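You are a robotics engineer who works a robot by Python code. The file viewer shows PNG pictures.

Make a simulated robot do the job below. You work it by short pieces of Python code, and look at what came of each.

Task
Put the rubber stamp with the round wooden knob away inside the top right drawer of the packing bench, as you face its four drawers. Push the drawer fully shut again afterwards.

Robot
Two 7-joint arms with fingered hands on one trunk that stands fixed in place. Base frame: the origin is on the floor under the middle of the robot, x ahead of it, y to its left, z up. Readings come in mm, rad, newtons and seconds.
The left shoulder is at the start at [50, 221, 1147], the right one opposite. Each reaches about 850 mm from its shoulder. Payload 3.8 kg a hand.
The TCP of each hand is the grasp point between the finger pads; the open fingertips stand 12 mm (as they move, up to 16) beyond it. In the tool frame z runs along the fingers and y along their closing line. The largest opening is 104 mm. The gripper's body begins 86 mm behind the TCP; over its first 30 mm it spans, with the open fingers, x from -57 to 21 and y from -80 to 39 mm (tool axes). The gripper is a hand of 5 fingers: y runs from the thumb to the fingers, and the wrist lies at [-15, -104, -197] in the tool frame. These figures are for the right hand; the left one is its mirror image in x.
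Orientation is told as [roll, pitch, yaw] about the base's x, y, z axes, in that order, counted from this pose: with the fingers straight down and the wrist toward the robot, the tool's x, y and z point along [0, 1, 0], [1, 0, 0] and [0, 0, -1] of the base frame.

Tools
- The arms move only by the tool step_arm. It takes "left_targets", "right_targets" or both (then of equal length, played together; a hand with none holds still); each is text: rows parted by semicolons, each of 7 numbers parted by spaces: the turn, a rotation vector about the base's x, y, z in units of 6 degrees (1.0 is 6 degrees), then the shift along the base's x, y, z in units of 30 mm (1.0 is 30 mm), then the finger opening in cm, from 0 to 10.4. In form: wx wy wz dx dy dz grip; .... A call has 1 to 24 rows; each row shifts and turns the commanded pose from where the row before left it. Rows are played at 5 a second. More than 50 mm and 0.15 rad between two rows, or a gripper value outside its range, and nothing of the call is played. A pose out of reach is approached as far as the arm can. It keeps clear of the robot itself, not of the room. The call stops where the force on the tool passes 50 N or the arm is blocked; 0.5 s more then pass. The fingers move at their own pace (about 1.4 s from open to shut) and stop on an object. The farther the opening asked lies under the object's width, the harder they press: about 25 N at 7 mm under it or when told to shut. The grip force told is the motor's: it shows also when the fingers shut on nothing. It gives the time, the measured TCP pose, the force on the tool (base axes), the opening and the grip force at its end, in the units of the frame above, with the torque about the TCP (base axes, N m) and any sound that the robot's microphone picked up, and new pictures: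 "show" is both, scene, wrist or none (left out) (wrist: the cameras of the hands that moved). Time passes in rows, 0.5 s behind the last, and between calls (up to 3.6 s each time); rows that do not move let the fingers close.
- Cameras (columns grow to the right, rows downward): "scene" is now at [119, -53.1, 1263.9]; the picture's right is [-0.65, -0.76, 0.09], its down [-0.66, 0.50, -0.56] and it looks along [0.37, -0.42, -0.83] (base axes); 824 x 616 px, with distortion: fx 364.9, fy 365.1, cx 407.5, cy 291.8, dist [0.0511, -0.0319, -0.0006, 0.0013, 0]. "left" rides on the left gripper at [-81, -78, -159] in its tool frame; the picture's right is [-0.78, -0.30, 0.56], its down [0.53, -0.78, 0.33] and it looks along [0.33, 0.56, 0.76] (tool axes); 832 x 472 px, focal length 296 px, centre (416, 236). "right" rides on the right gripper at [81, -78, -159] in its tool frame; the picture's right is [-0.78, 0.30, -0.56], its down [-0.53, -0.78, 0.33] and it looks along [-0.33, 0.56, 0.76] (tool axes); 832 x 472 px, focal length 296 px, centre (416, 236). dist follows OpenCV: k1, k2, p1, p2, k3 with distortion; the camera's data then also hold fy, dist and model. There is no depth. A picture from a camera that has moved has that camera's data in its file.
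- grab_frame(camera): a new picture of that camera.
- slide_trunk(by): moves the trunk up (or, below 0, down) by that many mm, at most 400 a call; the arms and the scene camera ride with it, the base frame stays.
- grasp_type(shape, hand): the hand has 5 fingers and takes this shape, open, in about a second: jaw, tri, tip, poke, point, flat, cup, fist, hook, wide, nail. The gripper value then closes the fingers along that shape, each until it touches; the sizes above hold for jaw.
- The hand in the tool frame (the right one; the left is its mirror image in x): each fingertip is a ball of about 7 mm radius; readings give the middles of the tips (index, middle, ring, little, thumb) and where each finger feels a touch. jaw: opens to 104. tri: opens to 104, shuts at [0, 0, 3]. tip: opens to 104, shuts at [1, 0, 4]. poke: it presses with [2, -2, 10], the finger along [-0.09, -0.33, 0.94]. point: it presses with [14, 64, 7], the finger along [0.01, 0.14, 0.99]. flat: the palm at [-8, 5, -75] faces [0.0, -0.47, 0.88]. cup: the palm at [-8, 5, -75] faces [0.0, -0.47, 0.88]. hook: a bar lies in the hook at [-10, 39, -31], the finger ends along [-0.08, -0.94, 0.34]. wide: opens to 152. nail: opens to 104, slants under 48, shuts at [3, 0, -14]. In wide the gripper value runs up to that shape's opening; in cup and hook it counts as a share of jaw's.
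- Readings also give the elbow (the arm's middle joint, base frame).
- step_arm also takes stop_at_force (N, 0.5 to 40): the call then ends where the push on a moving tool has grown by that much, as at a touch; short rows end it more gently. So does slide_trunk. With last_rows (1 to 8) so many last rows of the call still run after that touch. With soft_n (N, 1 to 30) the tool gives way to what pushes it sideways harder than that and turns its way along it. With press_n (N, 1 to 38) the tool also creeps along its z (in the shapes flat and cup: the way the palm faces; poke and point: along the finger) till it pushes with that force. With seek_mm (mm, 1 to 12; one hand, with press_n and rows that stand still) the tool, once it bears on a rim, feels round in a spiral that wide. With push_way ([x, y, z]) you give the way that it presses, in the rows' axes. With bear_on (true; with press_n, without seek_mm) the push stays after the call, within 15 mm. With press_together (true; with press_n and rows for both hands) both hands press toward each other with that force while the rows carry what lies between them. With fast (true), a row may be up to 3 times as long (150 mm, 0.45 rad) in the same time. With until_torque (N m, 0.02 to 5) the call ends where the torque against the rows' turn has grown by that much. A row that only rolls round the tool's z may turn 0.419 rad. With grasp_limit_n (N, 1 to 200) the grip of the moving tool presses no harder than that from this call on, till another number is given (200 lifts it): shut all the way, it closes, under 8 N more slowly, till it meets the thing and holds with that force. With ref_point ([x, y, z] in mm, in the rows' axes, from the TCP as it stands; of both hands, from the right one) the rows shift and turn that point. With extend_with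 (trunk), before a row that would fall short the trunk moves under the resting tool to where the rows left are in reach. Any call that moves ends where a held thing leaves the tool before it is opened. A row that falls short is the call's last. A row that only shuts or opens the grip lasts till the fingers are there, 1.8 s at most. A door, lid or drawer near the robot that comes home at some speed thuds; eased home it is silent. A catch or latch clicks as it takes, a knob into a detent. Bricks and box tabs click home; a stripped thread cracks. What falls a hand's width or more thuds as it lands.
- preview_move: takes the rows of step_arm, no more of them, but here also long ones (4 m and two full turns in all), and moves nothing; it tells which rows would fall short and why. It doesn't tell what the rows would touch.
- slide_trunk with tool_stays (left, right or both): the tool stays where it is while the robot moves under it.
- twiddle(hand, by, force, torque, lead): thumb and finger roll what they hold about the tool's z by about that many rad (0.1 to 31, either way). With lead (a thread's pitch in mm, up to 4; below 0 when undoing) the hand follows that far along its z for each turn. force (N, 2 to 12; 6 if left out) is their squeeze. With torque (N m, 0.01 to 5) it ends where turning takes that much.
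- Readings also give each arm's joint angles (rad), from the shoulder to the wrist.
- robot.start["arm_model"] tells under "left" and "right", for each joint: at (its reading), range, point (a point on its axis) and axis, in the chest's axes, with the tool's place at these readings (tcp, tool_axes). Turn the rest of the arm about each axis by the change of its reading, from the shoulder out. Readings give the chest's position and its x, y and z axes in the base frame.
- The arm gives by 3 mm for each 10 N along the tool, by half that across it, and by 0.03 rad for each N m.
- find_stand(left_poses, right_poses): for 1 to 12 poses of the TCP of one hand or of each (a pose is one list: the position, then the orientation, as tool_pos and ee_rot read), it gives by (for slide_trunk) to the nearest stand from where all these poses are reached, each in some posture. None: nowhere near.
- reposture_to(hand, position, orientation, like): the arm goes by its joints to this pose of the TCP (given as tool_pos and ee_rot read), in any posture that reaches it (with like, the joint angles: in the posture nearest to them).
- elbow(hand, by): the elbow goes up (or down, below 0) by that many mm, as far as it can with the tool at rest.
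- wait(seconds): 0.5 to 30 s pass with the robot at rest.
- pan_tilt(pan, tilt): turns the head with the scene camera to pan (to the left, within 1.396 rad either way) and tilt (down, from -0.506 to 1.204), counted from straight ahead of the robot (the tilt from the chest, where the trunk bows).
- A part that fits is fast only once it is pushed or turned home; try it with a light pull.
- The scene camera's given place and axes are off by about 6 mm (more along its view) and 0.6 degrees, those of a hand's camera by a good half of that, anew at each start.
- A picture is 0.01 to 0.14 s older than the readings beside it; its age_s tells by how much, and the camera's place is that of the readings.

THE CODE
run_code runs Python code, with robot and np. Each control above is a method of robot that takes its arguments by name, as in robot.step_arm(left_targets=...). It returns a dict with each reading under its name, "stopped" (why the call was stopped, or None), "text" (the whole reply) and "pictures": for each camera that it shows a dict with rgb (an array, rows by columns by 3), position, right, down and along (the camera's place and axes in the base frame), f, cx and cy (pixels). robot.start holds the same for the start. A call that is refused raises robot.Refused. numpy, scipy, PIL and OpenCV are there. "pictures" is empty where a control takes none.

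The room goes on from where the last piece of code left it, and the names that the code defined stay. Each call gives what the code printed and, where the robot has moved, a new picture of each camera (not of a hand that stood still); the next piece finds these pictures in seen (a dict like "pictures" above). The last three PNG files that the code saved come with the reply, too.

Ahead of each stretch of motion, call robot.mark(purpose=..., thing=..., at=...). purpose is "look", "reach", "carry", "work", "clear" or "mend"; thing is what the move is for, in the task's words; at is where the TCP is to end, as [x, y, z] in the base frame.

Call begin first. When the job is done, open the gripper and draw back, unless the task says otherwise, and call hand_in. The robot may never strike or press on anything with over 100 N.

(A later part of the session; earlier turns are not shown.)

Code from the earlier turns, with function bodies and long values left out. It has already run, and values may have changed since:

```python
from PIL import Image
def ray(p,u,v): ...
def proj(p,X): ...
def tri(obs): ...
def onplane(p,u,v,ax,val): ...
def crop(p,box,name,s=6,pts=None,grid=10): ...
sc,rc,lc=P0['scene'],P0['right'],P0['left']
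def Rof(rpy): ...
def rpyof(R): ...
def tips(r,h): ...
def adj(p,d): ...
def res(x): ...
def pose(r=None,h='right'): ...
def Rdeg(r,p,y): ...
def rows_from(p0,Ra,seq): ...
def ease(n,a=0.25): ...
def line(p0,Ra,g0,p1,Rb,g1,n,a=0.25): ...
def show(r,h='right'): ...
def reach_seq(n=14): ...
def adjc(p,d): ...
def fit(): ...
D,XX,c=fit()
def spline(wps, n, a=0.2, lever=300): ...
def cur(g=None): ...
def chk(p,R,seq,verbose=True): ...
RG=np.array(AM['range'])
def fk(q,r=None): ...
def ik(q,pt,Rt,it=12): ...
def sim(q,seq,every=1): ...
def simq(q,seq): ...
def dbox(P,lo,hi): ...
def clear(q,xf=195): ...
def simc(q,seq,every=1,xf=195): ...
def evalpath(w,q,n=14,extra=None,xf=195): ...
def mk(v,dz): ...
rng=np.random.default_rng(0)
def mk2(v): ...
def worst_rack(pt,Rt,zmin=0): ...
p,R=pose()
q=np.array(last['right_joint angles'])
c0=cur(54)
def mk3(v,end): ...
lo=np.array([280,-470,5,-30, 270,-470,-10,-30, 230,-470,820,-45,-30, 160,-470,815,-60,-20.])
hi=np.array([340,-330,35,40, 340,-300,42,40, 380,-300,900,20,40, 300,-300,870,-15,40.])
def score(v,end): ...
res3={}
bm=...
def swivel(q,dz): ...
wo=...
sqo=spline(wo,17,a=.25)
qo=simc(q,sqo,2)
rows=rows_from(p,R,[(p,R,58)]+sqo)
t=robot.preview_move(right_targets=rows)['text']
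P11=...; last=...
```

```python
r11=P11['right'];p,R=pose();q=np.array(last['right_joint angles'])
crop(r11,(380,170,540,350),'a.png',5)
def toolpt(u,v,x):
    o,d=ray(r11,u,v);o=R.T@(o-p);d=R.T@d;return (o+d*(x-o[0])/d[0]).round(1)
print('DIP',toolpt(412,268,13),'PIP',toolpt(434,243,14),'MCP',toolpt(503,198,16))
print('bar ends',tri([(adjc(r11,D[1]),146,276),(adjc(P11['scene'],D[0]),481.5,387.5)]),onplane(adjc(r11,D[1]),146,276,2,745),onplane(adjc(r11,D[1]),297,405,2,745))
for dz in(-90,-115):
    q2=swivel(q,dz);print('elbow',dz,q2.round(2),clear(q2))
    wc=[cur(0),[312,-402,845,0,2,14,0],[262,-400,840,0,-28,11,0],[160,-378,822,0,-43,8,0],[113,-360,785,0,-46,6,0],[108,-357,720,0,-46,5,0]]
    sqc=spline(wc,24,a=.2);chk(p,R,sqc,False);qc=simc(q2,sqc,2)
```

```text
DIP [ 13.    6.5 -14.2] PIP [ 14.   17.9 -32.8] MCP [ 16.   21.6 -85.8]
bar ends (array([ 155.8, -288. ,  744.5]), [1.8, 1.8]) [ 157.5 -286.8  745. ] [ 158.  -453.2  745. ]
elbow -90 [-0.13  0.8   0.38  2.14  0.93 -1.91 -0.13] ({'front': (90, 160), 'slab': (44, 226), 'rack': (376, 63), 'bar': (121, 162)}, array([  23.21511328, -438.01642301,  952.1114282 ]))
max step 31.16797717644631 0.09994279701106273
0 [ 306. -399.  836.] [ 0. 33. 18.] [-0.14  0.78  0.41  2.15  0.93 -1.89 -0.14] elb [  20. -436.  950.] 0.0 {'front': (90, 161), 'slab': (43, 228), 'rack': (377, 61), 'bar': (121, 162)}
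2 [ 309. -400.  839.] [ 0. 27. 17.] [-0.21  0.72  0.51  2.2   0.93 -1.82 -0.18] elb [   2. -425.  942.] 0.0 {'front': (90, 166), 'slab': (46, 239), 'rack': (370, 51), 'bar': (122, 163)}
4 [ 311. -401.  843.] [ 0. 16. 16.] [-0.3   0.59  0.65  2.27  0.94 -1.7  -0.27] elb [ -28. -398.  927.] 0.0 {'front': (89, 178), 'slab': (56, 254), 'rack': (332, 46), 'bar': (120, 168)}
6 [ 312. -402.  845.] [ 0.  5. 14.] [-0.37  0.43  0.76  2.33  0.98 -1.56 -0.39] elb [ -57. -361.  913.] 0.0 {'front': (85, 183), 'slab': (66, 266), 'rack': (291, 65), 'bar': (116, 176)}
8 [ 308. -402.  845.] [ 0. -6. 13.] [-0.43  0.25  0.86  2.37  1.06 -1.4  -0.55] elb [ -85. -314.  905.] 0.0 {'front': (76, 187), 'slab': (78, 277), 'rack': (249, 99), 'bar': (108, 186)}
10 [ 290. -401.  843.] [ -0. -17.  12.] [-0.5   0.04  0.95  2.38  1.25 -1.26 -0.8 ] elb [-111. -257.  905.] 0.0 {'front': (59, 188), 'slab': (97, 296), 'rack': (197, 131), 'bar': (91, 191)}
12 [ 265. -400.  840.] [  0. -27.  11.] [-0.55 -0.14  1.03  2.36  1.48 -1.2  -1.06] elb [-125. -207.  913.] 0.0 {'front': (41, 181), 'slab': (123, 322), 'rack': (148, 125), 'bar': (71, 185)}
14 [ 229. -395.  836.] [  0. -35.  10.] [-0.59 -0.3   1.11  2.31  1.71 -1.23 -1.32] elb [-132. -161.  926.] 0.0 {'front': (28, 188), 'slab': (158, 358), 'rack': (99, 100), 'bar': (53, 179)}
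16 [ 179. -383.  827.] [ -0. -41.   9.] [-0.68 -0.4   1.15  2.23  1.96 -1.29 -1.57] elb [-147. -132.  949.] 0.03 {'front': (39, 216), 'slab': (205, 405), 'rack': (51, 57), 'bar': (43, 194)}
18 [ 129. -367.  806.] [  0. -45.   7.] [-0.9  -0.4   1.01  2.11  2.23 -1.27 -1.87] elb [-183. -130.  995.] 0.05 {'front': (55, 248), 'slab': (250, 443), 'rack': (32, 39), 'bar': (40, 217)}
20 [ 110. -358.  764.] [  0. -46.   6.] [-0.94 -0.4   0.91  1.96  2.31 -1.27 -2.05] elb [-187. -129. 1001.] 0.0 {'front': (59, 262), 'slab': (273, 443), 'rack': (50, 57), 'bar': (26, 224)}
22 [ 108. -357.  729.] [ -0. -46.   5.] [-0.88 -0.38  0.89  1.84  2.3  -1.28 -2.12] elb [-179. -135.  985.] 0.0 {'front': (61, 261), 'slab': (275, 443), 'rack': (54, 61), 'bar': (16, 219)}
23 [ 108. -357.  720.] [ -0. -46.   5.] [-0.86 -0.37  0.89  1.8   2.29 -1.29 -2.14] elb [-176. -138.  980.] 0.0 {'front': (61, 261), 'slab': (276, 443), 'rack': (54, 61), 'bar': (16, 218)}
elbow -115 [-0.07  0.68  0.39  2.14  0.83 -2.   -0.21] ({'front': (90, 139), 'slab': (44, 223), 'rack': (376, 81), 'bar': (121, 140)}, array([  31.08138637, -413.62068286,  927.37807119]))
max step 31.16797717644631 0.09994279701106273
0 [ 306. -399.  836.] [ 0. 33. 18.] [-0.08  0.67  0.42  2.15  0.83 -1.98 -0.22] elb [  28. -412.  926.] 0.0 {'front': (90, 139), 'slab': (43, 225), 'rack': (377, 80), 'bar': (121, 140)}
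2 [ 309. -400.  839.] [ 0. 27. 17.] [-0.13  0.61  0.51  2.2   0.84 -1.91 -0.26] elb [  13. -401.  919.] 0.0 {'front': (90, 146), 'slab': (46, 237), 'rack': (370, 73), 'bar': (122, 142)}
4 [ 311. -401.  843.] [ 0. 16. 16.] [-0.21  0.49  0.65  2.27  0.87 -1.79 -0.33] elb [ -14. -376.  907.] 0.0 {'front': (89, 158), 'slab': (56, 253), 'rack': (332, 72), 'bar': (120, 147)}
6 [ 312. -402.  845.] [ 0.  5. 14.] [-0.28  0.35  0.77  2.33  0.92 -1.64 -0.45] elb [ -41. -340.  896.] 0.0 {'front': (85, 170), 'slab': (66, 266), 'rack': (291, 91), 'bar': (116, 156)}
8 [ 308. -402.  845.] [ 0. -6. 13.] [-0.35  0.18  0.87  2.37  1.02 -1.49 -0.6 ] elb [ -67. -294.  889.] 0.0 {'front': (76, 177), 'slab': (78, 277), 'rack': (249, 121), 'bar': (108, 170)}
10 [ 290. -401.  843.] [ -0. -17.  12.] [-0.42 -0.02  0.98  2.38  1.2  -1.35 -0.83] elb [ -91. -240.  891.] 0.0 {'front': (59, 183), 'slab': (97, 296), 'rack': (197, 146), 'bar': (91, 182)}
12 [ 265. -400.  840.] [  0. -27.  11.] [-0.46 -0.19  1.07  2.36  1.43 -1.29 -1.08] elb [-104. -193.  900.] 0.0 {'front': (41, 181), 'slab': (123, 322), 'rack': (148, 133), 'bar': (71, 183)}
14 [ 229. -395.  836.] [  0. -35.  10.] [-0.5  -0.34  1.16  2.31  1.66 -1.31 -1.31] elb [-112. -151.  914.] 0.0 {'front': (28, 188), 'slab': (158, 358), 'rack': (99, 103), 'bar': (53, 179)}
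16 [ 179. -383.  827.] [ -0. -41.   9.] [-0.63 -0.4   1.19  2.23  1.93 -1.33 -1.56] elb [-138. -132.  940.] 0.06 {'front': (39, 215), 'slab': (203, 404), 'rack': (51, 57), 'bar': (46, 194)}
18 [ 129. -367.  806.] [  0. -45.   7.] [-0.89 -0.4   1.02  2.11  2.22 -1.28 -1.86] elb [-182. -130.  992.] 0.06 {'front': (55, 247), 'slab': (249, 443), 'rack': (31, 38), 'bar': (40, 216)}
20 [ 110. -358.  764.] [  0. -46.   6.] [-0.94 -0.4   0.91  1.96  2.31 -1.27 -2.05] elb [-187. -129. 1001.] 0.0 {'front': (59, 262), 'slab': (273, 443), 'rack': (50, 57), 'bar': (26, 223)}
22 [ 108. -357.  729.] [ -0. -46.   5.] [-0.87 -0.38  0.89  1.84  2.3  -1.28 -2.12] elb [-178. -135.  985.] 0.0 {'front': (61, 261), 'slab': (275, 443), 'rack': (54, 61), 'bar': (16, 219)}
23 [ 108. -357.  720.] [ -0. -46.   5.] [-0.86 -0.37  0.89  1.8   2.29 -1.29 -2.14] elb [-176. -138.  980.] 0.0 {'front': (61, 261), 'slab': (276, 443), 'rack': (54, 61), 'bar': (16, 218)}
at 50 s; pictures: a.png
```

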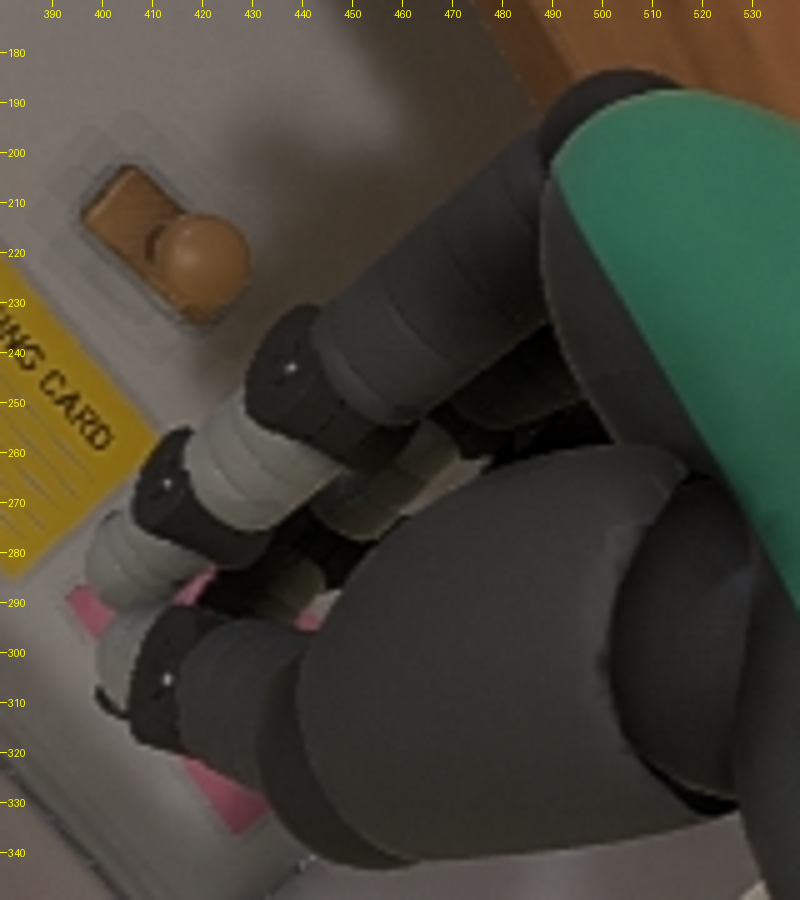

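```python
robot.mark(purpose='reach',thing='handle of the top right drawer (elbow tucked to pass the rack)',at=[306.,-398.,835.])
last=robot.elbow(hand='right',by=-105);show(last)
p,R=pose();q=np.array(last['right_joint angles'])
wc=[cur(0),[312,-402,845,0,2,14,0],[262,-402,838,0,-27,11,0],[162,-382,818,0,-41,8,0],[117,-364,785,0,-44,5,0],[112,-360,728,0,-44,3,0]]
sqc=spline(wc,24,a=.2);chk(p,R,sqc,False);qc=simc(q,sqc,2)
print(robot.preview_move(right_targets=rows_from(p,R,sqc))['text'])
print(robot.preview_move(right_targets=rows_from(p,R,sqc[1::2]+[(np.array([x,-360,728.]),sqc[-1][1],0) for x in(150,200,250,300,350,380)]))['text'])
```

```text
stopped None t 51.2
  tool_pos [305.7, -398.2, 835.2]
  ee_rot [0.007, 0.599, 0.32]
  force [0.5, 0.7, -0.7]
  torque [-0.01, -0.03, 0.0]
  width 0.0
  grip_force 14.1
  joint angles [-0.112, 0.759, 0.387, 2.145, 0.901, -1.936, -0.155]
  elbow [26.8, -429.3, 941.9]
  fingertips [[6.1, 4.7, 3.2], [-9.9, 2.6, 3.0], [-27.6, 3.3, 1.1], [-42.2, 5.5, -11.8], [-0.5, -2.9, 2.0]]
clock: 51.2
right_shape: jaw
trunk travel left (down, up): [-227.0, 230.0]
chest position: [10.3, -0.2, 1153.6]
chest axes: [[0.9902, 0.0, -0.1396], [0.0, 1.0, 0.0], [0.1396, 0.0, 0.9902]]
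head pan, tilt: [-0.716, 0.873]
stops so far: 1
max step 28.49036630204724 0.09691174390427905
0 [ 306. -398.  836.] [ 0. 33. 18.] [-0.12  0.75  0.41  2.15  0.9  -1.92 -0.16] elb [  23. -428.  942.] 0.0 {'front': (90, 154), 'slab': (43, 227), 'rack': (377, 67), 'bar': (121, 155)}
2 [ 309. -399.  839.] [ 0. 27. 17.] [-0.18  0.69  0.5   2.2   0.9  -1.85 -0.2 ] elb [   6. -418.  935.] 0.0 {'front': (90, 159), 'slab': (46, 238), 'rack': (371, 58), 'bar': (122, 156)}
4 [ 311. -401.  843.] [ 0. 17. 16.] [-0.27  0.57  0.64  2.27  0.92 -1.74 -0.28] elb [ -22. -393.  921.] 0.0 {'front': (89, 171), 'slab': (55, 254), 'rack': (334, 54), 'bar': (120, 161)}
6 [ 312. -402.  845.] [ 0.  6. 14.] [-0.34  0.42  0.76  2.33  0.96 -1.6  -0.39] elb [ -50. -358.  908.] 0.0 {'front': (85, 179), 'slab': (65, 265), 'rack': (295, 71), 'bar': (116, 169)}
8 [ 309. -402.  845.] [ 0. -5. 13.] [-0.4   0.25  0.85  2.37  1.04 -1.45 -0.54] elb [ -76. -314.  900.] 0.0 {'front': (78, 183), 'slab': (76, 275), 'rack': (254, 103), 'bar': (109, 182)}
10 [ 292. -402.  842.] [  0. -16.  12.] [-0.47  0.05  0.95  2.38  1.2  -1.3  -0.77] elb [-102. -259.  900.] 0.0 {'front': (61, 187), 'slab': (94, 293), 'rack': (204, 135), 'bar': (92, 188)}
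12 [ 268. -402.  839.] [  0. -25.  11.] [-0.52 -0.13  1.03  2.36  1.43 -1.23 -1.03] elb [-118. -210.  908.] 0.0 {'front': (41, 181), 'slab': (119, 318), 'rack': (155, 129), 'bar': (72, 186)}
14 [ 234. -399.  834.] [  0. -33.  10.] [-0.56 -0.28  1.11  2.31  1.65 -1.24 -1.27] elb [-126. -167.  919.] 0.0 {'front': (27, 186), 'slab': (152, 352), 'rack': (106, 106), 'bar': (52, 179)}
16 [ 185. -388.  825.] [  0. -39.   9.] [-0.63 -0.4   1.18  2.24  1.88 -1.31 -1.51] elb [-136. -132.  939.] 0.02 {'front': (34, 211), 'slab': (199, 399), 'rack': (56, 63), 'bar': (41, 192)}
18 [ 137. -373.  806.] [  0. -43.   7.] [-0.85 -0.4   1.06  2.14  2.14 -1.26 -1.79] elb [-175. -131.  983.] 0.06 {'front': (50, 241), 'slab': (240, 440), 'rack': (31, 37), 'bar': (36, 212)}
20 [ 114. -362.  770.] [  0. -44.   4.] [-0.96 -0.4   0.9   2.01  2.3  -1.21 -2.01] elb [-190. -128. 1007.] 0.01 {'front': (54, 258), 'slab': (267, 443), 'rack': (49, 56), 'bar': (27, 221)}
22 [ 112. -360.  736.] [  0. -44.   3.] [-0.91 -0.39  0.88  1.91  2.29 -1.21 -2.09] elb [-182. -130.  994.] 0.0 {'front': (56, 257), 'slab': (270, 443), 'rack': (58, 65), 'bar': (12, 216)}
23 [ 112. -360.  728.] [ -0. -44.   3.] [-0.9  -0.39  0.87  1.88  2.29 -1.21 -2.11] elb [-180. -131.  990.] 0.0 {'front': (56, 256), 'slab': (270, 443), 'rack': (58, 65), 'bar': (12, 215)}
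every row is in reach
right fingertips at the last pose, as now bent (base frame): [[116.0, -353.0, 729.0], [115.0, -369.0, 728.0], [115.0, -386.0, 731.0], [108.0, -401.0, 741.0], [110.0, -360.0, 725.0]]
every row is in reach
right fingertips at the last pose, as now bent (base frame): [[384.0, -353.0, 729.0], [382.0, -369.0, 728.0], [383.0, -386.0, 731.0], [376.0, -401.0, 741.0], [378.0, -360.0, 725.0]]
at 51 s; pictures: scene
```

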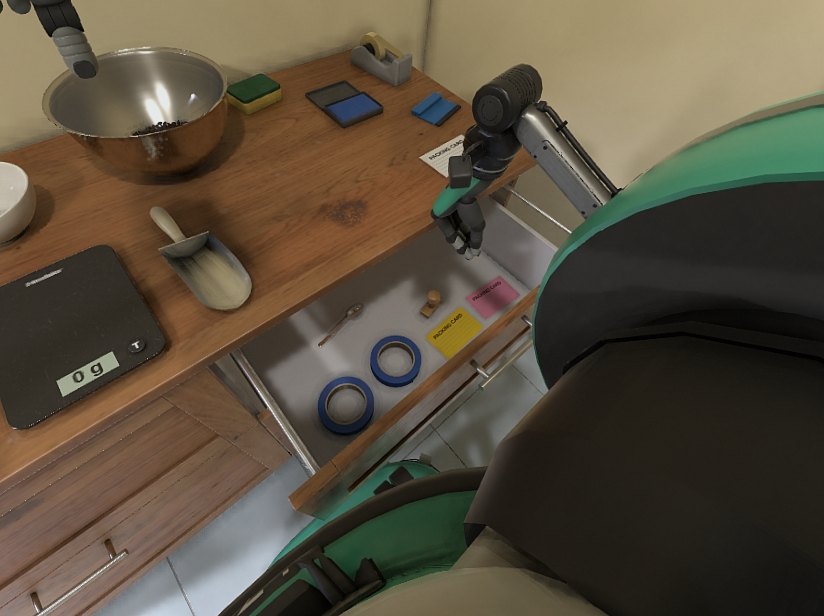

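```python
wc=[cur(0),[312,-402,845,0,2,14,0],[264,-396,838,0,-27,10,0],[164,-366,818,0,-41,6,0],[118,-352,785,0,-44,4,0],[112,-352,728,0,-44,3,0]]
sqc=spline(wc,24,a=.2);chk(p,R,sqc,False);qc=simc(q,sqc,3)
rows=rows_from(p,R,sqc)
t=robot.preview_move(right_targets=rows)['text'];print(t.split('\n')[0])
if t.startswith('every row'):
    robot.mark(purpose='reach',thing='handle of the top right drawer',at=[112.,-352.,728.])
    last=robot.step_arm(right_targets=rows,show='both');show(last);P12=last['pictures']
    print(clear(np.array(last['right_joint angles'])))
```

```text
max step 28.529150918293485 0.09752291858509153
0 [ 306. -399.  836.] [ 0. 33. 18.] [-0.12  0.75  0.41  2.15  0.9  -1.92 -0.17] elb [  23. -428.  942.] 0.0 {'front': (90, 154), 'slab': (43, 227), 'rack': (377, 67), 'bar': (121, 155)}
3 [ 310. -401.  841.] [ 0. 22. 17.] [-0.22  0.63  0.57  2.23  0.91 -1.8  -0.24] elb [  -7. -407.  929.] 0.0 {'front': (90, 165), 'slab': (50, 246), 'rack': (354, 54), 'bar': (121, 158)}
6 [ 312. -402.  845.] [ 0.  6. 15.] [-0.34  0.42  0.76  2.33  0.96 -1.6  -0.4 ] elb [ -50. -358.  908.] 0.0 {'front': (85, 179), 'slab': (65, 265), 'rack': (294, 71), 'bar': (116, 169)}
9 [ 302. -401.  844.] [ -0. -10.  12.] [-0.44  0.14  0.9   2.39  1.1  -1.37 -0.64] elb [ -90. -286.  899.] 0.0 {'front': (70, 185), 'slab': (84, 283), 'rack': (230, 119), 'bar': (102, 185)}
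12 [ 270. -397.  839.] [  0. -25.  10.] [-0.53 -0.15  1.02  2.38  1.4  -1.21 -1.02] elb [-119. -203.  909.] 0.0 {'front': (42, 181), 'slab': (118, 317), 'rack': (157, 134), 'bar': (73, 185)}
15 [ 213. -382.  830.] [  0. -36.   8.] [-0.61 -0.4   1.11  2.33  1.74 -1.23 -1.4 ] elb [-132. -131.  936.] 0.0 {'front': (24, 195), 'slab': (171, 373), 'rack': (90, 96), 'bar': (46, 182)}
18 [ 141. -359.  807.] [  0. -43.   5.] [-1.01 -0.4   0.9   2.19  2.25 -1.12 -1.89] elb [-196. -128. 1018.] 0.03 {'front': (48, 241), 'slab': (239, 441), 'rack': (54, 61), 'bar': (35, 212)}
21 [ 113. -352.  751.] [  0. -44.   3.] [-1.   -0.39  0.81  1.97  2.35 -1.16 -2.11] elb [-194. -130. 1013.] 0.0 {'front': (56, 258), 'slab': (269, 443), 'rack': (65, 72), 'bar': (15, 219)}
23 [ 112. -352.  728.] [ -0. -44.   3.] [-0.95 -0.37  0.8   1.89  2.34 -1.17 -2.16] elb [-189. -135. 1001.] 0.0 {'front': (56, 256), 'slab': (270, 443), 'rack': (66, 73), 'bar': (12, 215)}
every row is in reach
stopped None t 55.8
  tool_pos [124.2, -352.8, 795.7]
  ee_rot [-0.002, -0.765, 0.076]
  force [0.1, 0.4, 0.4]
  torque [0.0, 0.01, 0.0]
  width 0.0
  grip_force 14.5
  joint angles [-1.161, -0.346, 0.766, 2.147, 2.45, -1.07, -2.084]
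  elbow [-215.2, -139.6, 1050.8]
  fingertips [[6.1, 4.7, 3.2], [-9.9, 2.6, 3.0], [-27.6, 3.3, 1.1], [-42.2, 5.5, -11.8], [-0.5, -2.9, 2.0]]
clock: 55.8
right_shape: jaw
right hand out of reach, approached as far as the arm can: row 20 (row 20: the arm would meet the robot's body; short by 8.0 mm and 0.0 rad)
right joints allow a turn about the tool's z of: [0.0, -2.094]
trunk travel left (down, up): [-227.0, 230.0]
chest position: [11.1, -0.8, 1150.5]
chest axes: [[0.9897, 0.0, -0.1432], [0.0, 1.0, 0.0002], [0.1432, -0.0002, 0.9897]]
head pan, tilt: [-0.716, 0.873]
stops so far: 1
({'front': (56, 258), 'slab': (259, 440), 'rack': (61, 68), 'bar': (45, 225)}, array([-215.60108994, -141.97492611, 1050.32018191]))
at 56 s; pictures: scene, right
```

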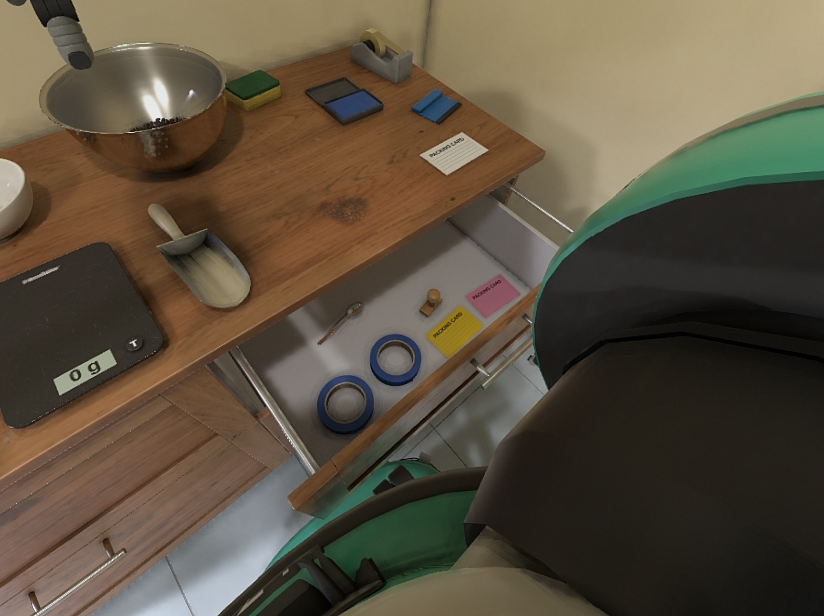

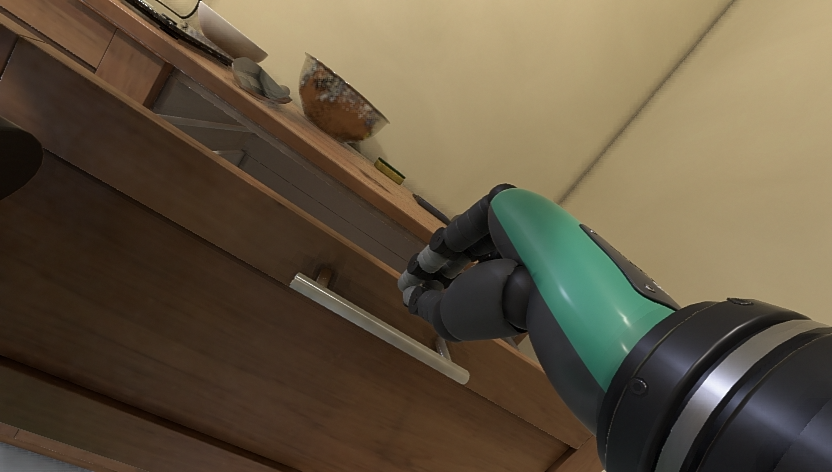

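```python
p,R=pose();q=np.array(last['right_joint angles']);print(sqc[19][0],tips(last,'right').round())
print(robot.preview_move(right_targets='0 0 0 0 0 0 0')['text'])
Rc=Rdeg(0,-44,3)
sq=line(p,R,0,np.array([121,-366,728.]),Rc,0,6,.35)
_=simc(q,sq,2)
print(robot.preview_move(right_targets=rows_from(p,R,sq+[(np.array([x,-366,728.]),Rc,0) for x in(150,200,250,300,350,380)]))['text'])
```

```text
[ 119.98623278 -352.31277276  789.62527433] [[ 129. -346.  797.]
 [ 129. -362.  795.]
 [ 129. -380.  797.]
 [ 123. -395.  808.]
 [ 124. -353.  792.]]
every row is in reach
right fingertips at the last pose, as now bent (base frame): [[129.0, -346.0, 795.0], [128.0, -363.0, 795.0], [130.0, -380.0, 798.0], [123.0, -395.0, 808.0], [123.0, -354.0, 792.0]]
0 [ 124. -354.  790.] [ -0. -44.   4.] [-1.14 -0.34  0.76  2.12  2.45 -1.07 -2.09] elb [-214. -144. 1045.] 0.0 {'front': (51, 255), 'slab': (259, 440), 'rack': (61, 68), 'bar': (42, 221)}
2 [ 123. -359.  762.] [ -0. -44.   4.] [-1.08 -0.31  0.75  2.02  2.44 -1.08 -2.14] elb [-209. -152. 1027.] 0.0 {'front': (46, 250), 'slab': (260, 440), 'rack': (58, 64), 'bar': (16, 212)}
4 [ 121. -365.  734.] [ -0. -44.   3.] [-1.01 -0.28  0.75  1.91  2.44 -1.09 -2.18] elb [-202. -160. 1009.] 0.0 {'front': (47, 248), 'slab': (261, 440), 'rack': (54, 61), 'bar': (2, 207)}
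5 [ 121. -366.  728.] [ -0. -44.   3.] [-1.   -0.27  0.75  1.89  2.44 -1.1  -2.19] elb [-201. -162. 1006.] 0.0 {'front': (47, 247), 'slab': (261, 440), 'rack': (53, 60), 'bar': (3, 206)}
every row is in reach
right fingertips at the last pose, as now bent (base frame): [[385.0, -360.0, 728.0], [384.0, -376.0, 727.0], [385.0, -393.0, 730.0], [378.0, -408.0, 740.0], [379.0, -367.0, 724.0]]
at 56 s; pictures: scene
```

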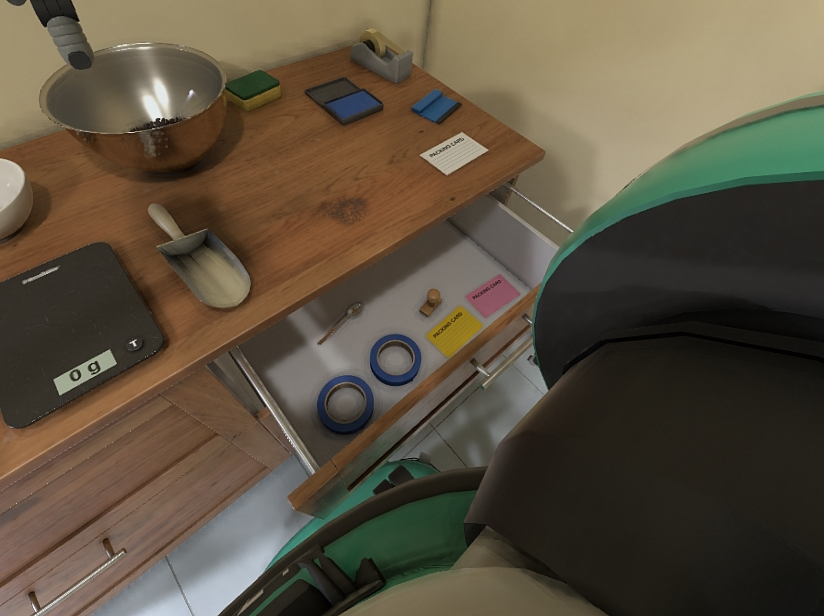

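```python
robot.mark(purpose='reach',thing='handle of the top right drawer',at=[123.,-366.,728.])
sq=spline([cur(0),[121,-360,760,0,-44,3.5,0],[123,-366,728,0,-44,3,0]],7,a=.35)
last=robot.step_arm(right_targets=rows_from(p,R,sq),show='both');show(last)
r13=last['pictures']['right'];crop(r13,(300,170,540,400),'a.png',4)
```

```text
stopped None t 57.7
  tool_pos [122.7, -365.0, 727.7]
  ee_rot [0.004, -0.769, 0.056]
  force [0.2, -0.4, 0.2]
  torque [0.0, -0.04, 0.0]
  width 0.0
  grip_force 14.3
  joint angles [-1.121, -0.087, 0.576, 1.873, 2.693, -0.983, -2.382]
  elbow [-222.1, -210.6, 1037.6]
  fingertips [[6.1, 4.7, 3.2], [-9.9, 2.6, 3.0], [-27.6, 3.3, 1.1], [-42.2, 5.5, -11.8], [-0.5, -2.9, 2.0]]
clock: 57.7
right_shape: jaw
right joints allow a turn about the tool's z of: [0.524, -1.745]
trunk travel left (down, up): [-227.0, 230.0]
chest position: [9.5, -0.7, 1155.2]
chest axes: [[0.9907, 0.0, -0.1358], [0.0, 1.0, 0.0001], [0.1358, -0.0001, 0.9907]]
head pan, tilt: [-0.716, 0.873]
stops so far: 1
at 58 s; pictures: scene, right, a.png
```

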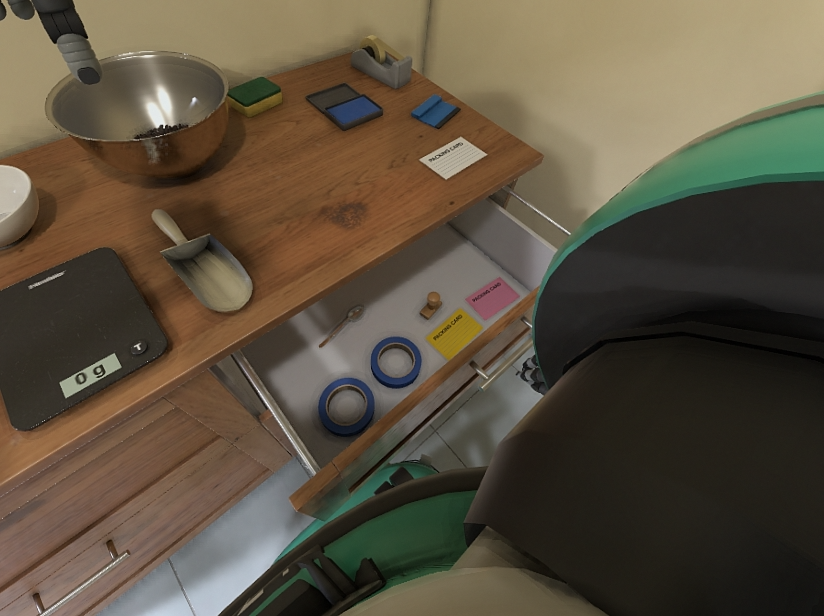

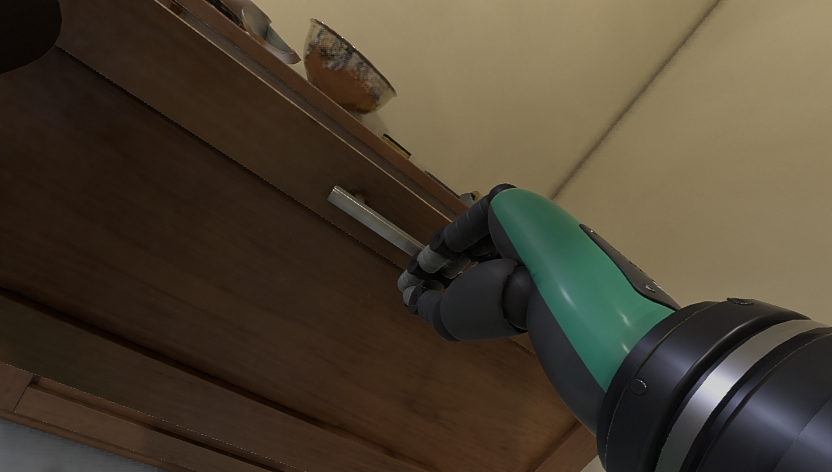

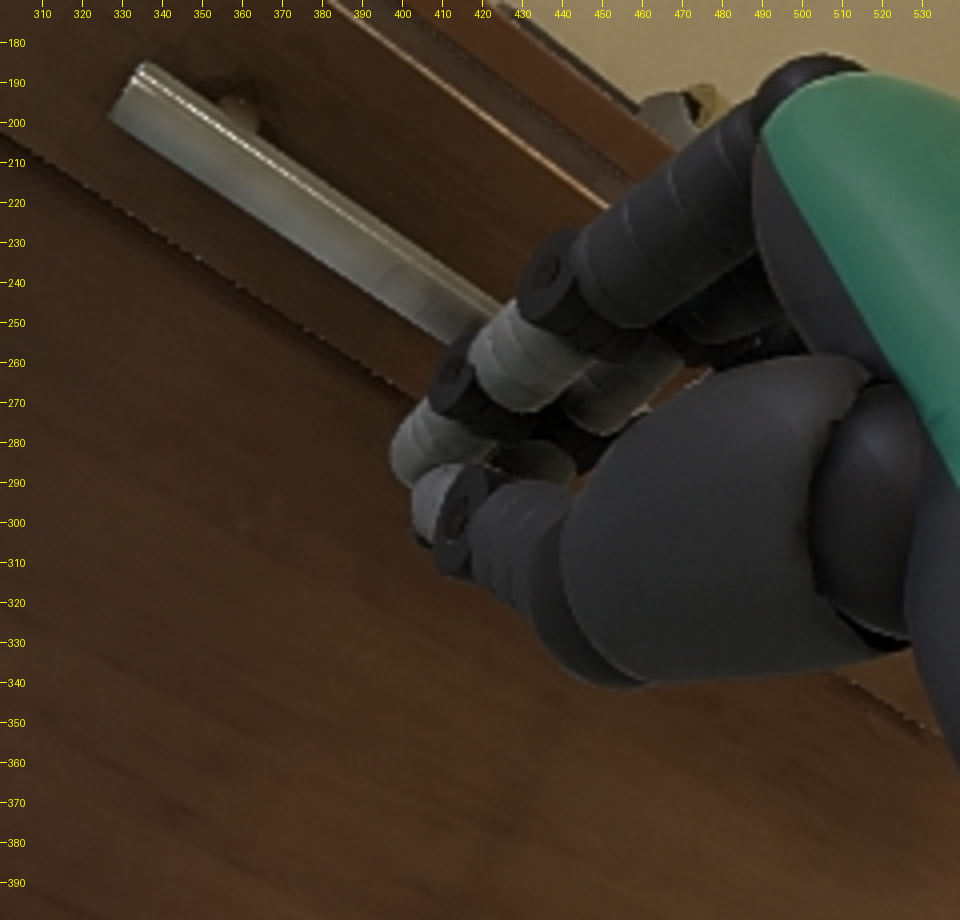

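```python
p,R=pose();q=np.array(last['right_joint angles'])
sq=[(np.array([x,-366,728.]),Rc,0) for x in np.arange(140,381,20)]
_=simc(q,sq,1,xf=lambda pt:pt[0]+60)
```

```text
0 [ 140. -366.  728.] [ -0. -44.   3.] [-1.1  -0.08  0.57  1.9   2.68 -0.93 -2.37] elb [-219. -214. 1031.] 0.0 {'front': (33, 233), 'slab': (242, 442), 'rack': (57, 64), 'bar': (-10, 192)}
1 [ 160. -366.  728.] [ -0. -44.   3.] [-1.08 -0.06  0.56  1.92  2.67 -0.88 -2.36] elb [-216. -220. 1024.] 0.0 {'front': (33, 233), 'slab': (222, 422), 'rack': (64, 71), 'bar': (-10, 192)}
2 [ 180. -366.  728.] [ -0. -44.   3.] [-1.05 -0.04  0.54  1.94  2.66 -0.82 -2.34] elb [-212. -226. 1016.] 0.0 {'front': (33, 233), 'slab': (202, 402), 'rack': (75, 81), 'bar': (-10, 192)}
3 [ 200. -366.  728.] [ -0. -44.   3.] [-1.02 -0.01  0.53  1.96  2.65 -0.77 -2.32] elb [-208. -232. 1008.] 0.0 {'front': (33, 233), 'slab': (182, 382), 'rack': (87, 93), 'bar': (-10, 192)}
4 [ 220. -366.  728.] [ -0. -44.   3.] [-0.98  0.01  0.51  1.97  2.63 -0.71 -2.31] elb [-202. -240.  999.] 0.0 {'front': (33, 233), 'slab': (162, 362), 'rack': (101, 103), 'bar': (-10, 192)}
5 [ 240. -366.  728.] [ -0. -44.   3.] [-0.94  0.04  0.49  1.97  2.62 -0.66 -2.29] elb [-196. -248.  990.] 0.0 {'front': (33, 233), 'slab': (142, 342), 'rack': (117, 110), 'bar': (-10, 192)}
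6 [ 260. -366.  728.] [ -0. -44.   3.] [-0.91  0.07  0.48  1.98  2.61 -0.6  -2.27] elb [-188. -256.  981.] 0.0 {'front': (33, 233), 'slab': (122, 322), 'rack': (133, 116), 'bar': (-10, 192)}
7 [ 280. -366.  728.] [ -0. -44.   3.] [-0.86  0.1   0.46  1.97  2.6  -0.55 -2.26] elb [-180. -265.  972.] 0.0 {'front': (33, 233), 'slab': (102, 302), 'rack': (150, 120), 'bar': (-10, 192)}
8 [ 300. -366.  728.] [ -0. -44.   3.] [-0.82  0.14  0.44  1.97  2.59 -0.5  -2.24] elb [-171. -274.  962.] 0.0 {'front': (33, 233), 'slab': (82, 282), 'rack': (168, 122), 'bar': (-10, 192)}
9 [ 320. -366.  728.] [ -0. -44.   3.] [-0.77  0.17  0.41  1.96  2.58 -0.45 -2.22] elb [-160. -284.  953.] 0.0 {'front': (33, 233), 'slab': (62, 262), 'rack': (186, 123), 'bar': (-10, 192)}
10 [ 340. -366.  728.] [ -0. -44.   3.] [-0.73  0.21  0.39  1.94  2.57 -0.41 -2.21] elb [-148. -293.  945.] 0.0 {'front': (33, 233), 'slab': (42, 242), 'rack': (204, 117), 'bar': (-10, 192)}
11 [ 360. -366.  728.] [ -0. -44.   3.] [-0.68  0.24  0.37  1.92  2.57 -0.36 -2.19] elb [-136. -302.  937.] 0.0 {'front': (33, 233), 'slab': (22, 222), 'rack': (222, 109), 'bar': (-10, 192)}
12 [ 380. -366.  728.] [ -0. -44.   3.] [-0.62  0.28  0.34  1.9   2.56 -0.32 -2.17] elb [-122. -312.  929.] 0.0 {'front': (33, 233), 'slab': (2, 202), 'rack': (241, 103), 'bar': (-10, 192)}
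at 58 s; pictures: none, as the robot has not moved
```

```python
xs=[128,133,138,144,152,163,177,193,209,225,241,257,273,288,301,312,321,328,333]
robot.mark(purpose='work',thing='top right drawer (push shut)',at=[333.,-366.,728.])
last=robot.step_arm(right_targets=rows_from(p,R,[(np.array([x,-366,728.]),Rc,0) for x in xs]),show='both');show(last)
crop(last['pictures']['scene'],(310,140,560,380),'a.png',5)
```

```text
stopped None t 61.8
  tool_pos [330.3, -366.3, 726.9]
  ee_rot [0.003, -0.765, 0.043]
  force [-6.3, -0.8, -1.1]
  torque [0.0, -0.09, -0.1]
  width 0.0
  grip_force 13.7
  joint angles [-0.74, 0.164, 0.419, 1.96, 2.508, -0.429, -2.155]
  elbow [-152.2, -281.2, 942.1]
  fingertips [[6.1, 4.7, 3.2], [-10.4, -1.0, 1.4], [-27.6, 3.3, 1.1], [-42.2, 5.5, -11.8], [0.2, -2.8, 1.9]]
clock: 61.8
right_shape: jaw
right_touch: [-, [-10.8, 21.3, -2.6], -, -, -]
right joints allow a turn about the tool's z of: [0.873, -4.189]
trunk travel left (down, up): [-227.0, 230.0]
chest position: [9.1, -0.4, 1153.3]
chest axes: [[0.9903, 0.0, -0.1392], [0.0, 1.0, 0.0001], [0.1392, -0.0001, 0.9903]]
head pan, tilt: [-0.716, 0.873]
stops so far: 1
at 62 s; pictures: scene, right, a.png
```

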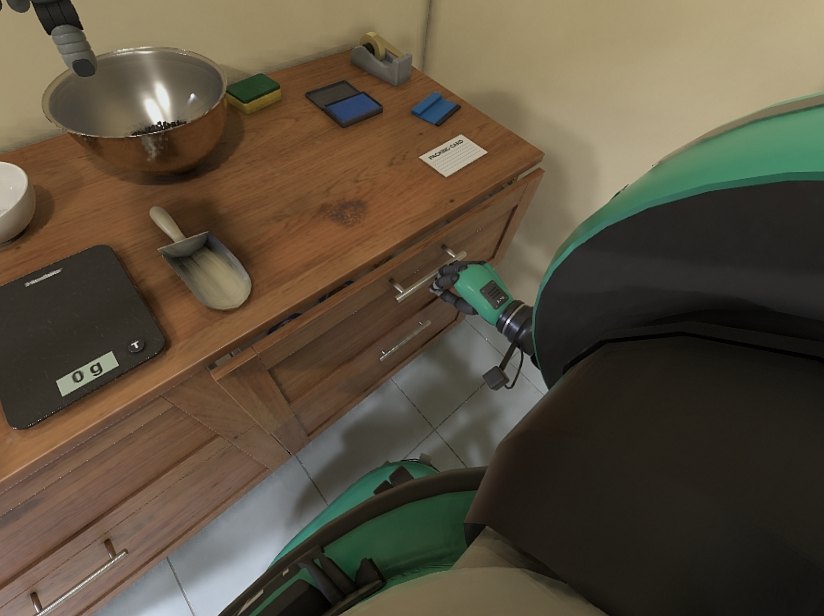

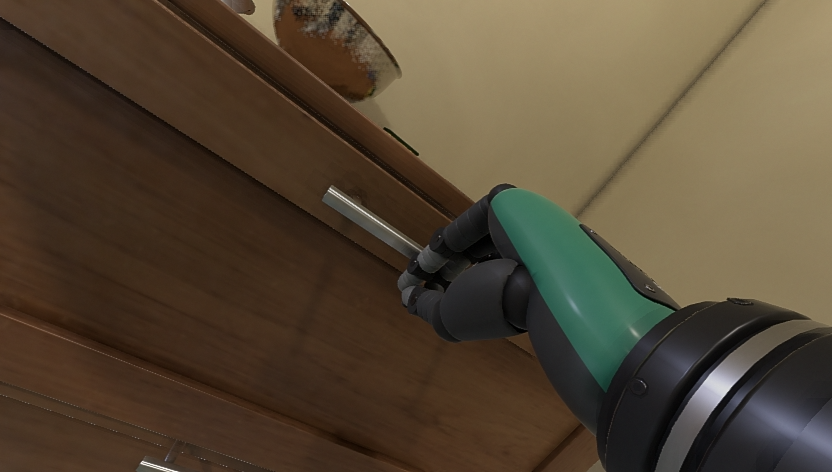

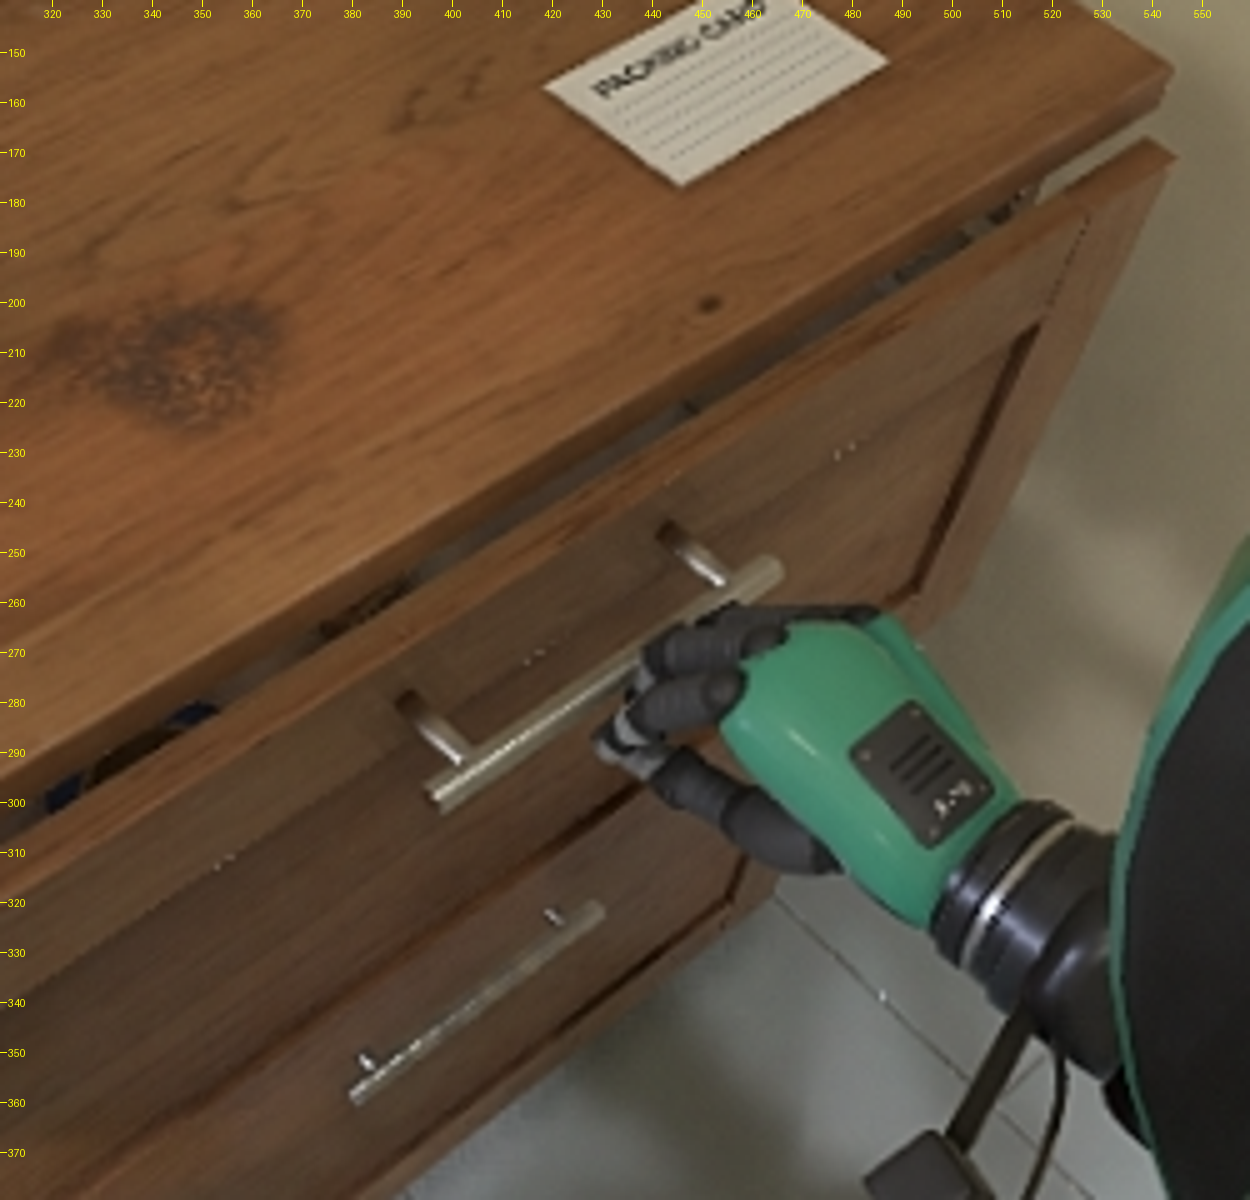

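```python
robot.mark(purpose='work',thing='top right drawer (push shut)',at=[368.,-366.,728.])
last=robot.step_arm(right_targets='; '.join(f'0 0 0 {d/30:.4f} 0 0 0' for d in(4,5,5,5,5,4,3,3,2.5,2.5,2.5,2.5,2.5,2.5)),stop_at_force=10,show='both');show(last)
crop(last['pictures']['scene'],(310,140,560,380),'a.png',5)
```

```text
stopped stopped in row 11 (right hand): the force on the tool changed by as much as was asked; the commanded pose now lies on the row's line, as far along as the tool got t 64.4
  tool_pos [364.4, -366.4, 728.2]
  ee_rot [0.003, -0.766, 0.041]
  force [-4.7, 0.0, -0.7]
  torque [-0.01, -0.06, -0.03]
  width 0.0
  grip_force 14.0
  joint angles [-0.646, 0.202, 0.389, 1.925, 2.429, -0.374, -2.075]
  elbow [-131.5, -291.8, 929.0]
  fingertips [[6.1, 4.7, 3.2], [-10.4, -1.0, 1.4], [-27.6, 3.3, 1.1], [-42.2, 5.5, -11.8], [0.2, -2.8, 1.9]]
clock: 64.4
right_shape: jaw
right_touch: [-, [-11.4, 20.1, -3.4], -, -, -]
right joints allow a turn about the tool's z of: [0.873, -4.363]
trunk travel left (down, up): [-227.0, 230.0]
chest position: [9.6, -0.7, 1155.0]
chest axes: [[0.9904, 0.0001, -0.1382], [-0.0001, 1.0, 0.0001], [0.1382, -0.0001, 0.9904]]
head pan, tilt: [-0.716, 0.873]
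heard: click
stops so far: 1
stopped in row 11 (right hand): the force on the tool changed by as much as was asked; the commanded pose now lies on the row's line, as far along as the tool got
at 64 s; pictures: scene, right, a.png
```

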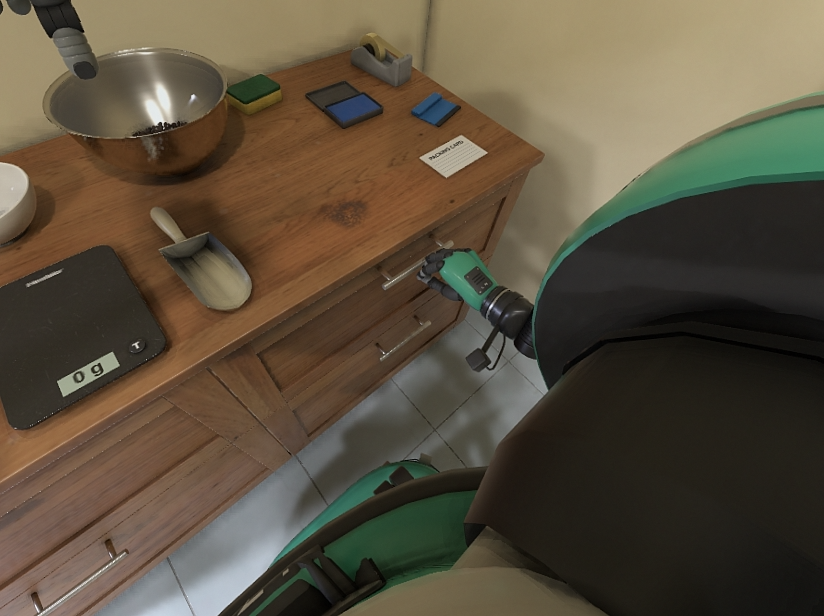

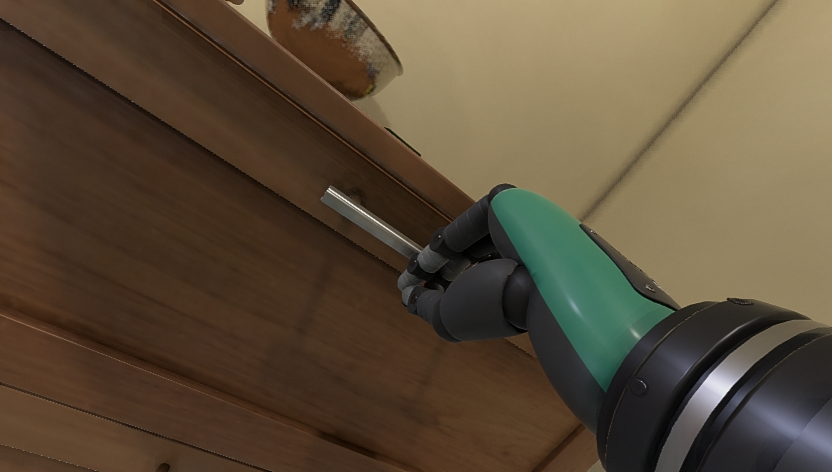

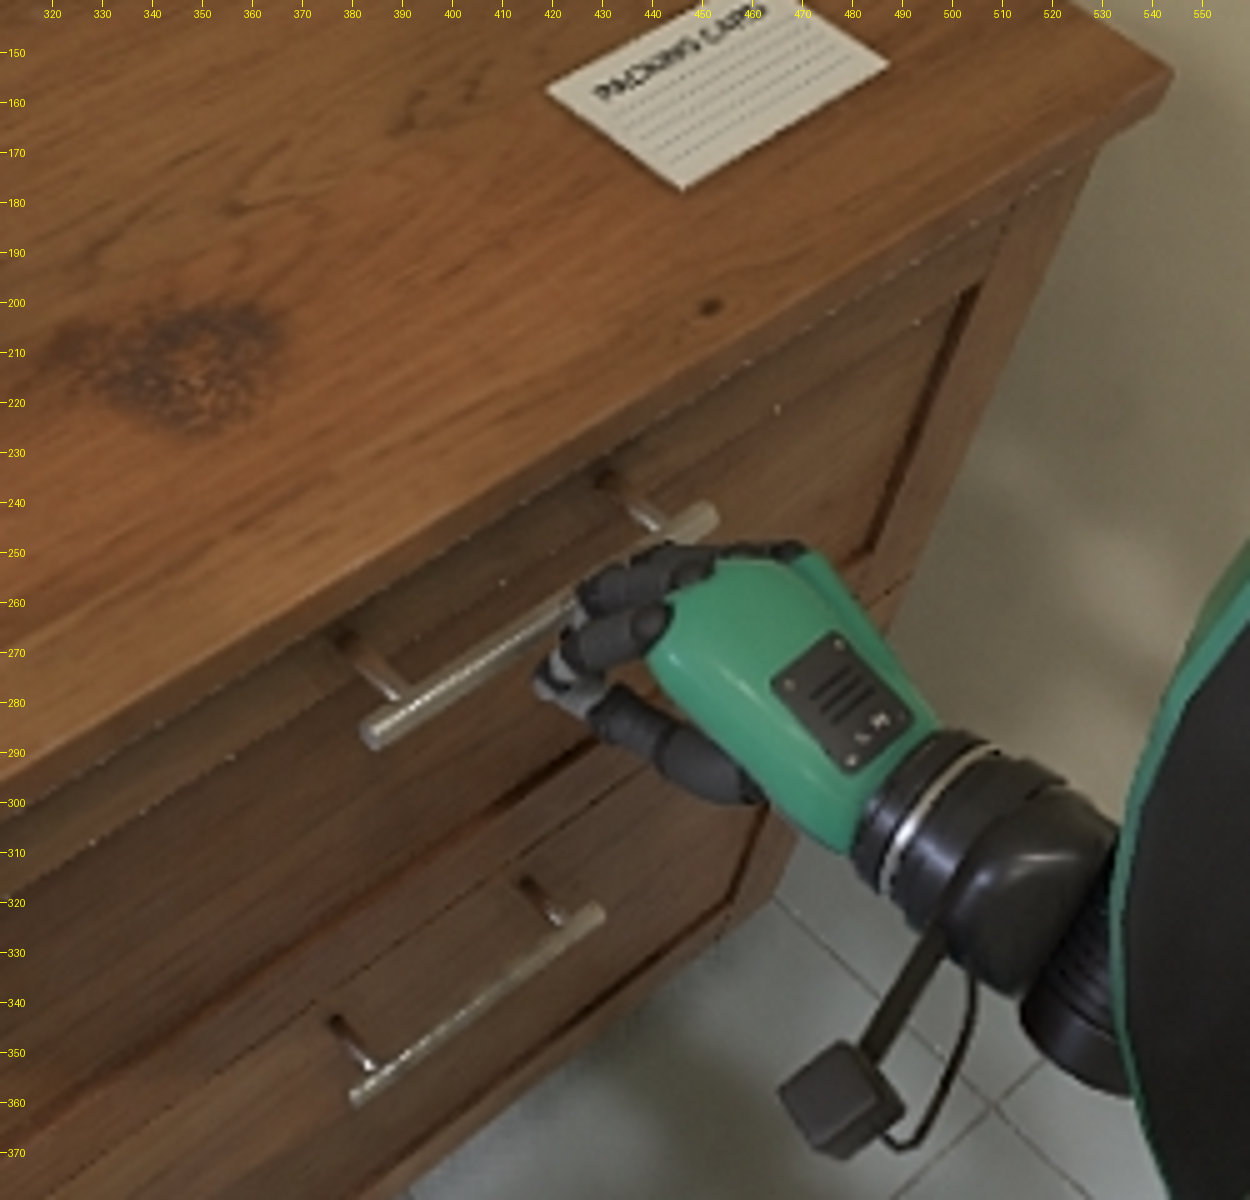

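```python
p,R=pose();q=np.array(last['right_joint angles'])
sq=spline([cur(0),[325,-366,731,0,-44,3,12],[245,-366,740,0,-44,3,104]],9,a=.3)
sq=[(a,b,min(c,104)) for a,b,c in sq];sq+=[sq[-1]]
_=simc(q,sq,3,xf=423)
robot.mark(purpose='clear',thing='top right drawer',at=[245.,-366.,740.])
last=robot.step_arm(right_targets=rows_from(p,R,sq),show='both');show(last)
se=last['pictures']['scene'];le=robot.grab_frame(camera='left')['pictures']['left']
for nm,uv in(('start',sc),('end',se)):pass
a=Image.fromarray(sc['rgb']).crop((180,120,560,480)).resize((760,720),Image.BICUBIC);b=Image.fromarray(se['rgb']).crop((180,120,560,480)).resize((760,720),Image.BICUBIC)
im=Image.new('RGB',(1520,720));im.paste(a,(0,0));im.paste(b,(760,0));im.save('a.png')
a=Image.fromarray(lc['rgb']).crop((640,240,832,360)).resize((768,480),Image.BICUBIC);b=Image.fromarray(le['rgb']).crop((640,240,832,360)).resize((768,480),Image.BICUBIC)
im=Image.new('RGB',(1536,480));im.paste(a,(0,0));im.paste(b,(768,0));im.save('b.png')
```

```text
0 [ 359. -366.  729.] [  0. -44.   2.] [-0.66  0.19  0.39  1.93  2.43 -0.38 -2.08] elb [-135. -288.  931.] 0.0 {'front': (37, 238), 'slab': (23, 223), 'rack': (222, 122), 'bar': (-6, 196)}
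3 [ 313. -366.  732.] [ -0. -44.   3.] [-0.77  0.11  0.46  1.98  2.45 -0.49 -2.12] elb [-163. -266.  951.] 0.0 {'front': (83, 283), 'slab': (69, 269), 'rack': (179, 130), 'bar': (39, 242)}
6 [ 263. -366.  738.] [ -0. -44.   3.] [-0.89  0.02  0.52  2.01  2.49 -0.62 -2.17] elb [-187. -242.  977.] 0.0 {'front': (134, 334), 'slab': (120, 319), 'rack': (135, 121), 'bar': (89, 293)}
9 [ 245. -366.  740.] [ -0. -44.   3.] [-0.93 -0.01  0.54  2.02  2.5  -0.66 -2.18] elb [-194. -233.  986.] 0.0 {'front': (151, 352), 'slab': (137, 337), 'rack': (121, 115), 'bar': (107, 310)}
stopped None t 66.9
  tool_pos [245.5, -367.7, 739.7]
  ee_rot [0.002, -0.767, 0.052]
  force [-0.1, 0.2, 0.3]
  torque [-0.02, -0.01, -0.01]
  width 89.6
  grip_force 0.1
  joint angles [-0.925, -0.01, 0.543, 2.021, 2.496, -0.663, -2.164]
  elbow [-195.3, -232.2, 985.2]
  fingertips [[5.4, 51.3, 3.7], [-11.0, 51.8, 3.8], [-26.6, 50.2, 0.3], [-41.6, 50.3, -15.4], [-0.2, -51.8, 2.8]]
clock: 66.9
right_shape: jaw
right joints allow a turn about the tool's z of: [0.698, -4.887]
trunk travel left (down, up): [-227.0, 230.0]
chest position: [10.5, -0.3, 1153.6]
chest axes: [[0.9903, 0.0, -0.1389], [0.0, 1.0, 0.0], [0.1389, 0.0, 0.9903]]
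head pan, tilt: [-0.716, 0.873]
stops so far: 1
at 67 s; pictures: scene, right, a.png, b.png
```

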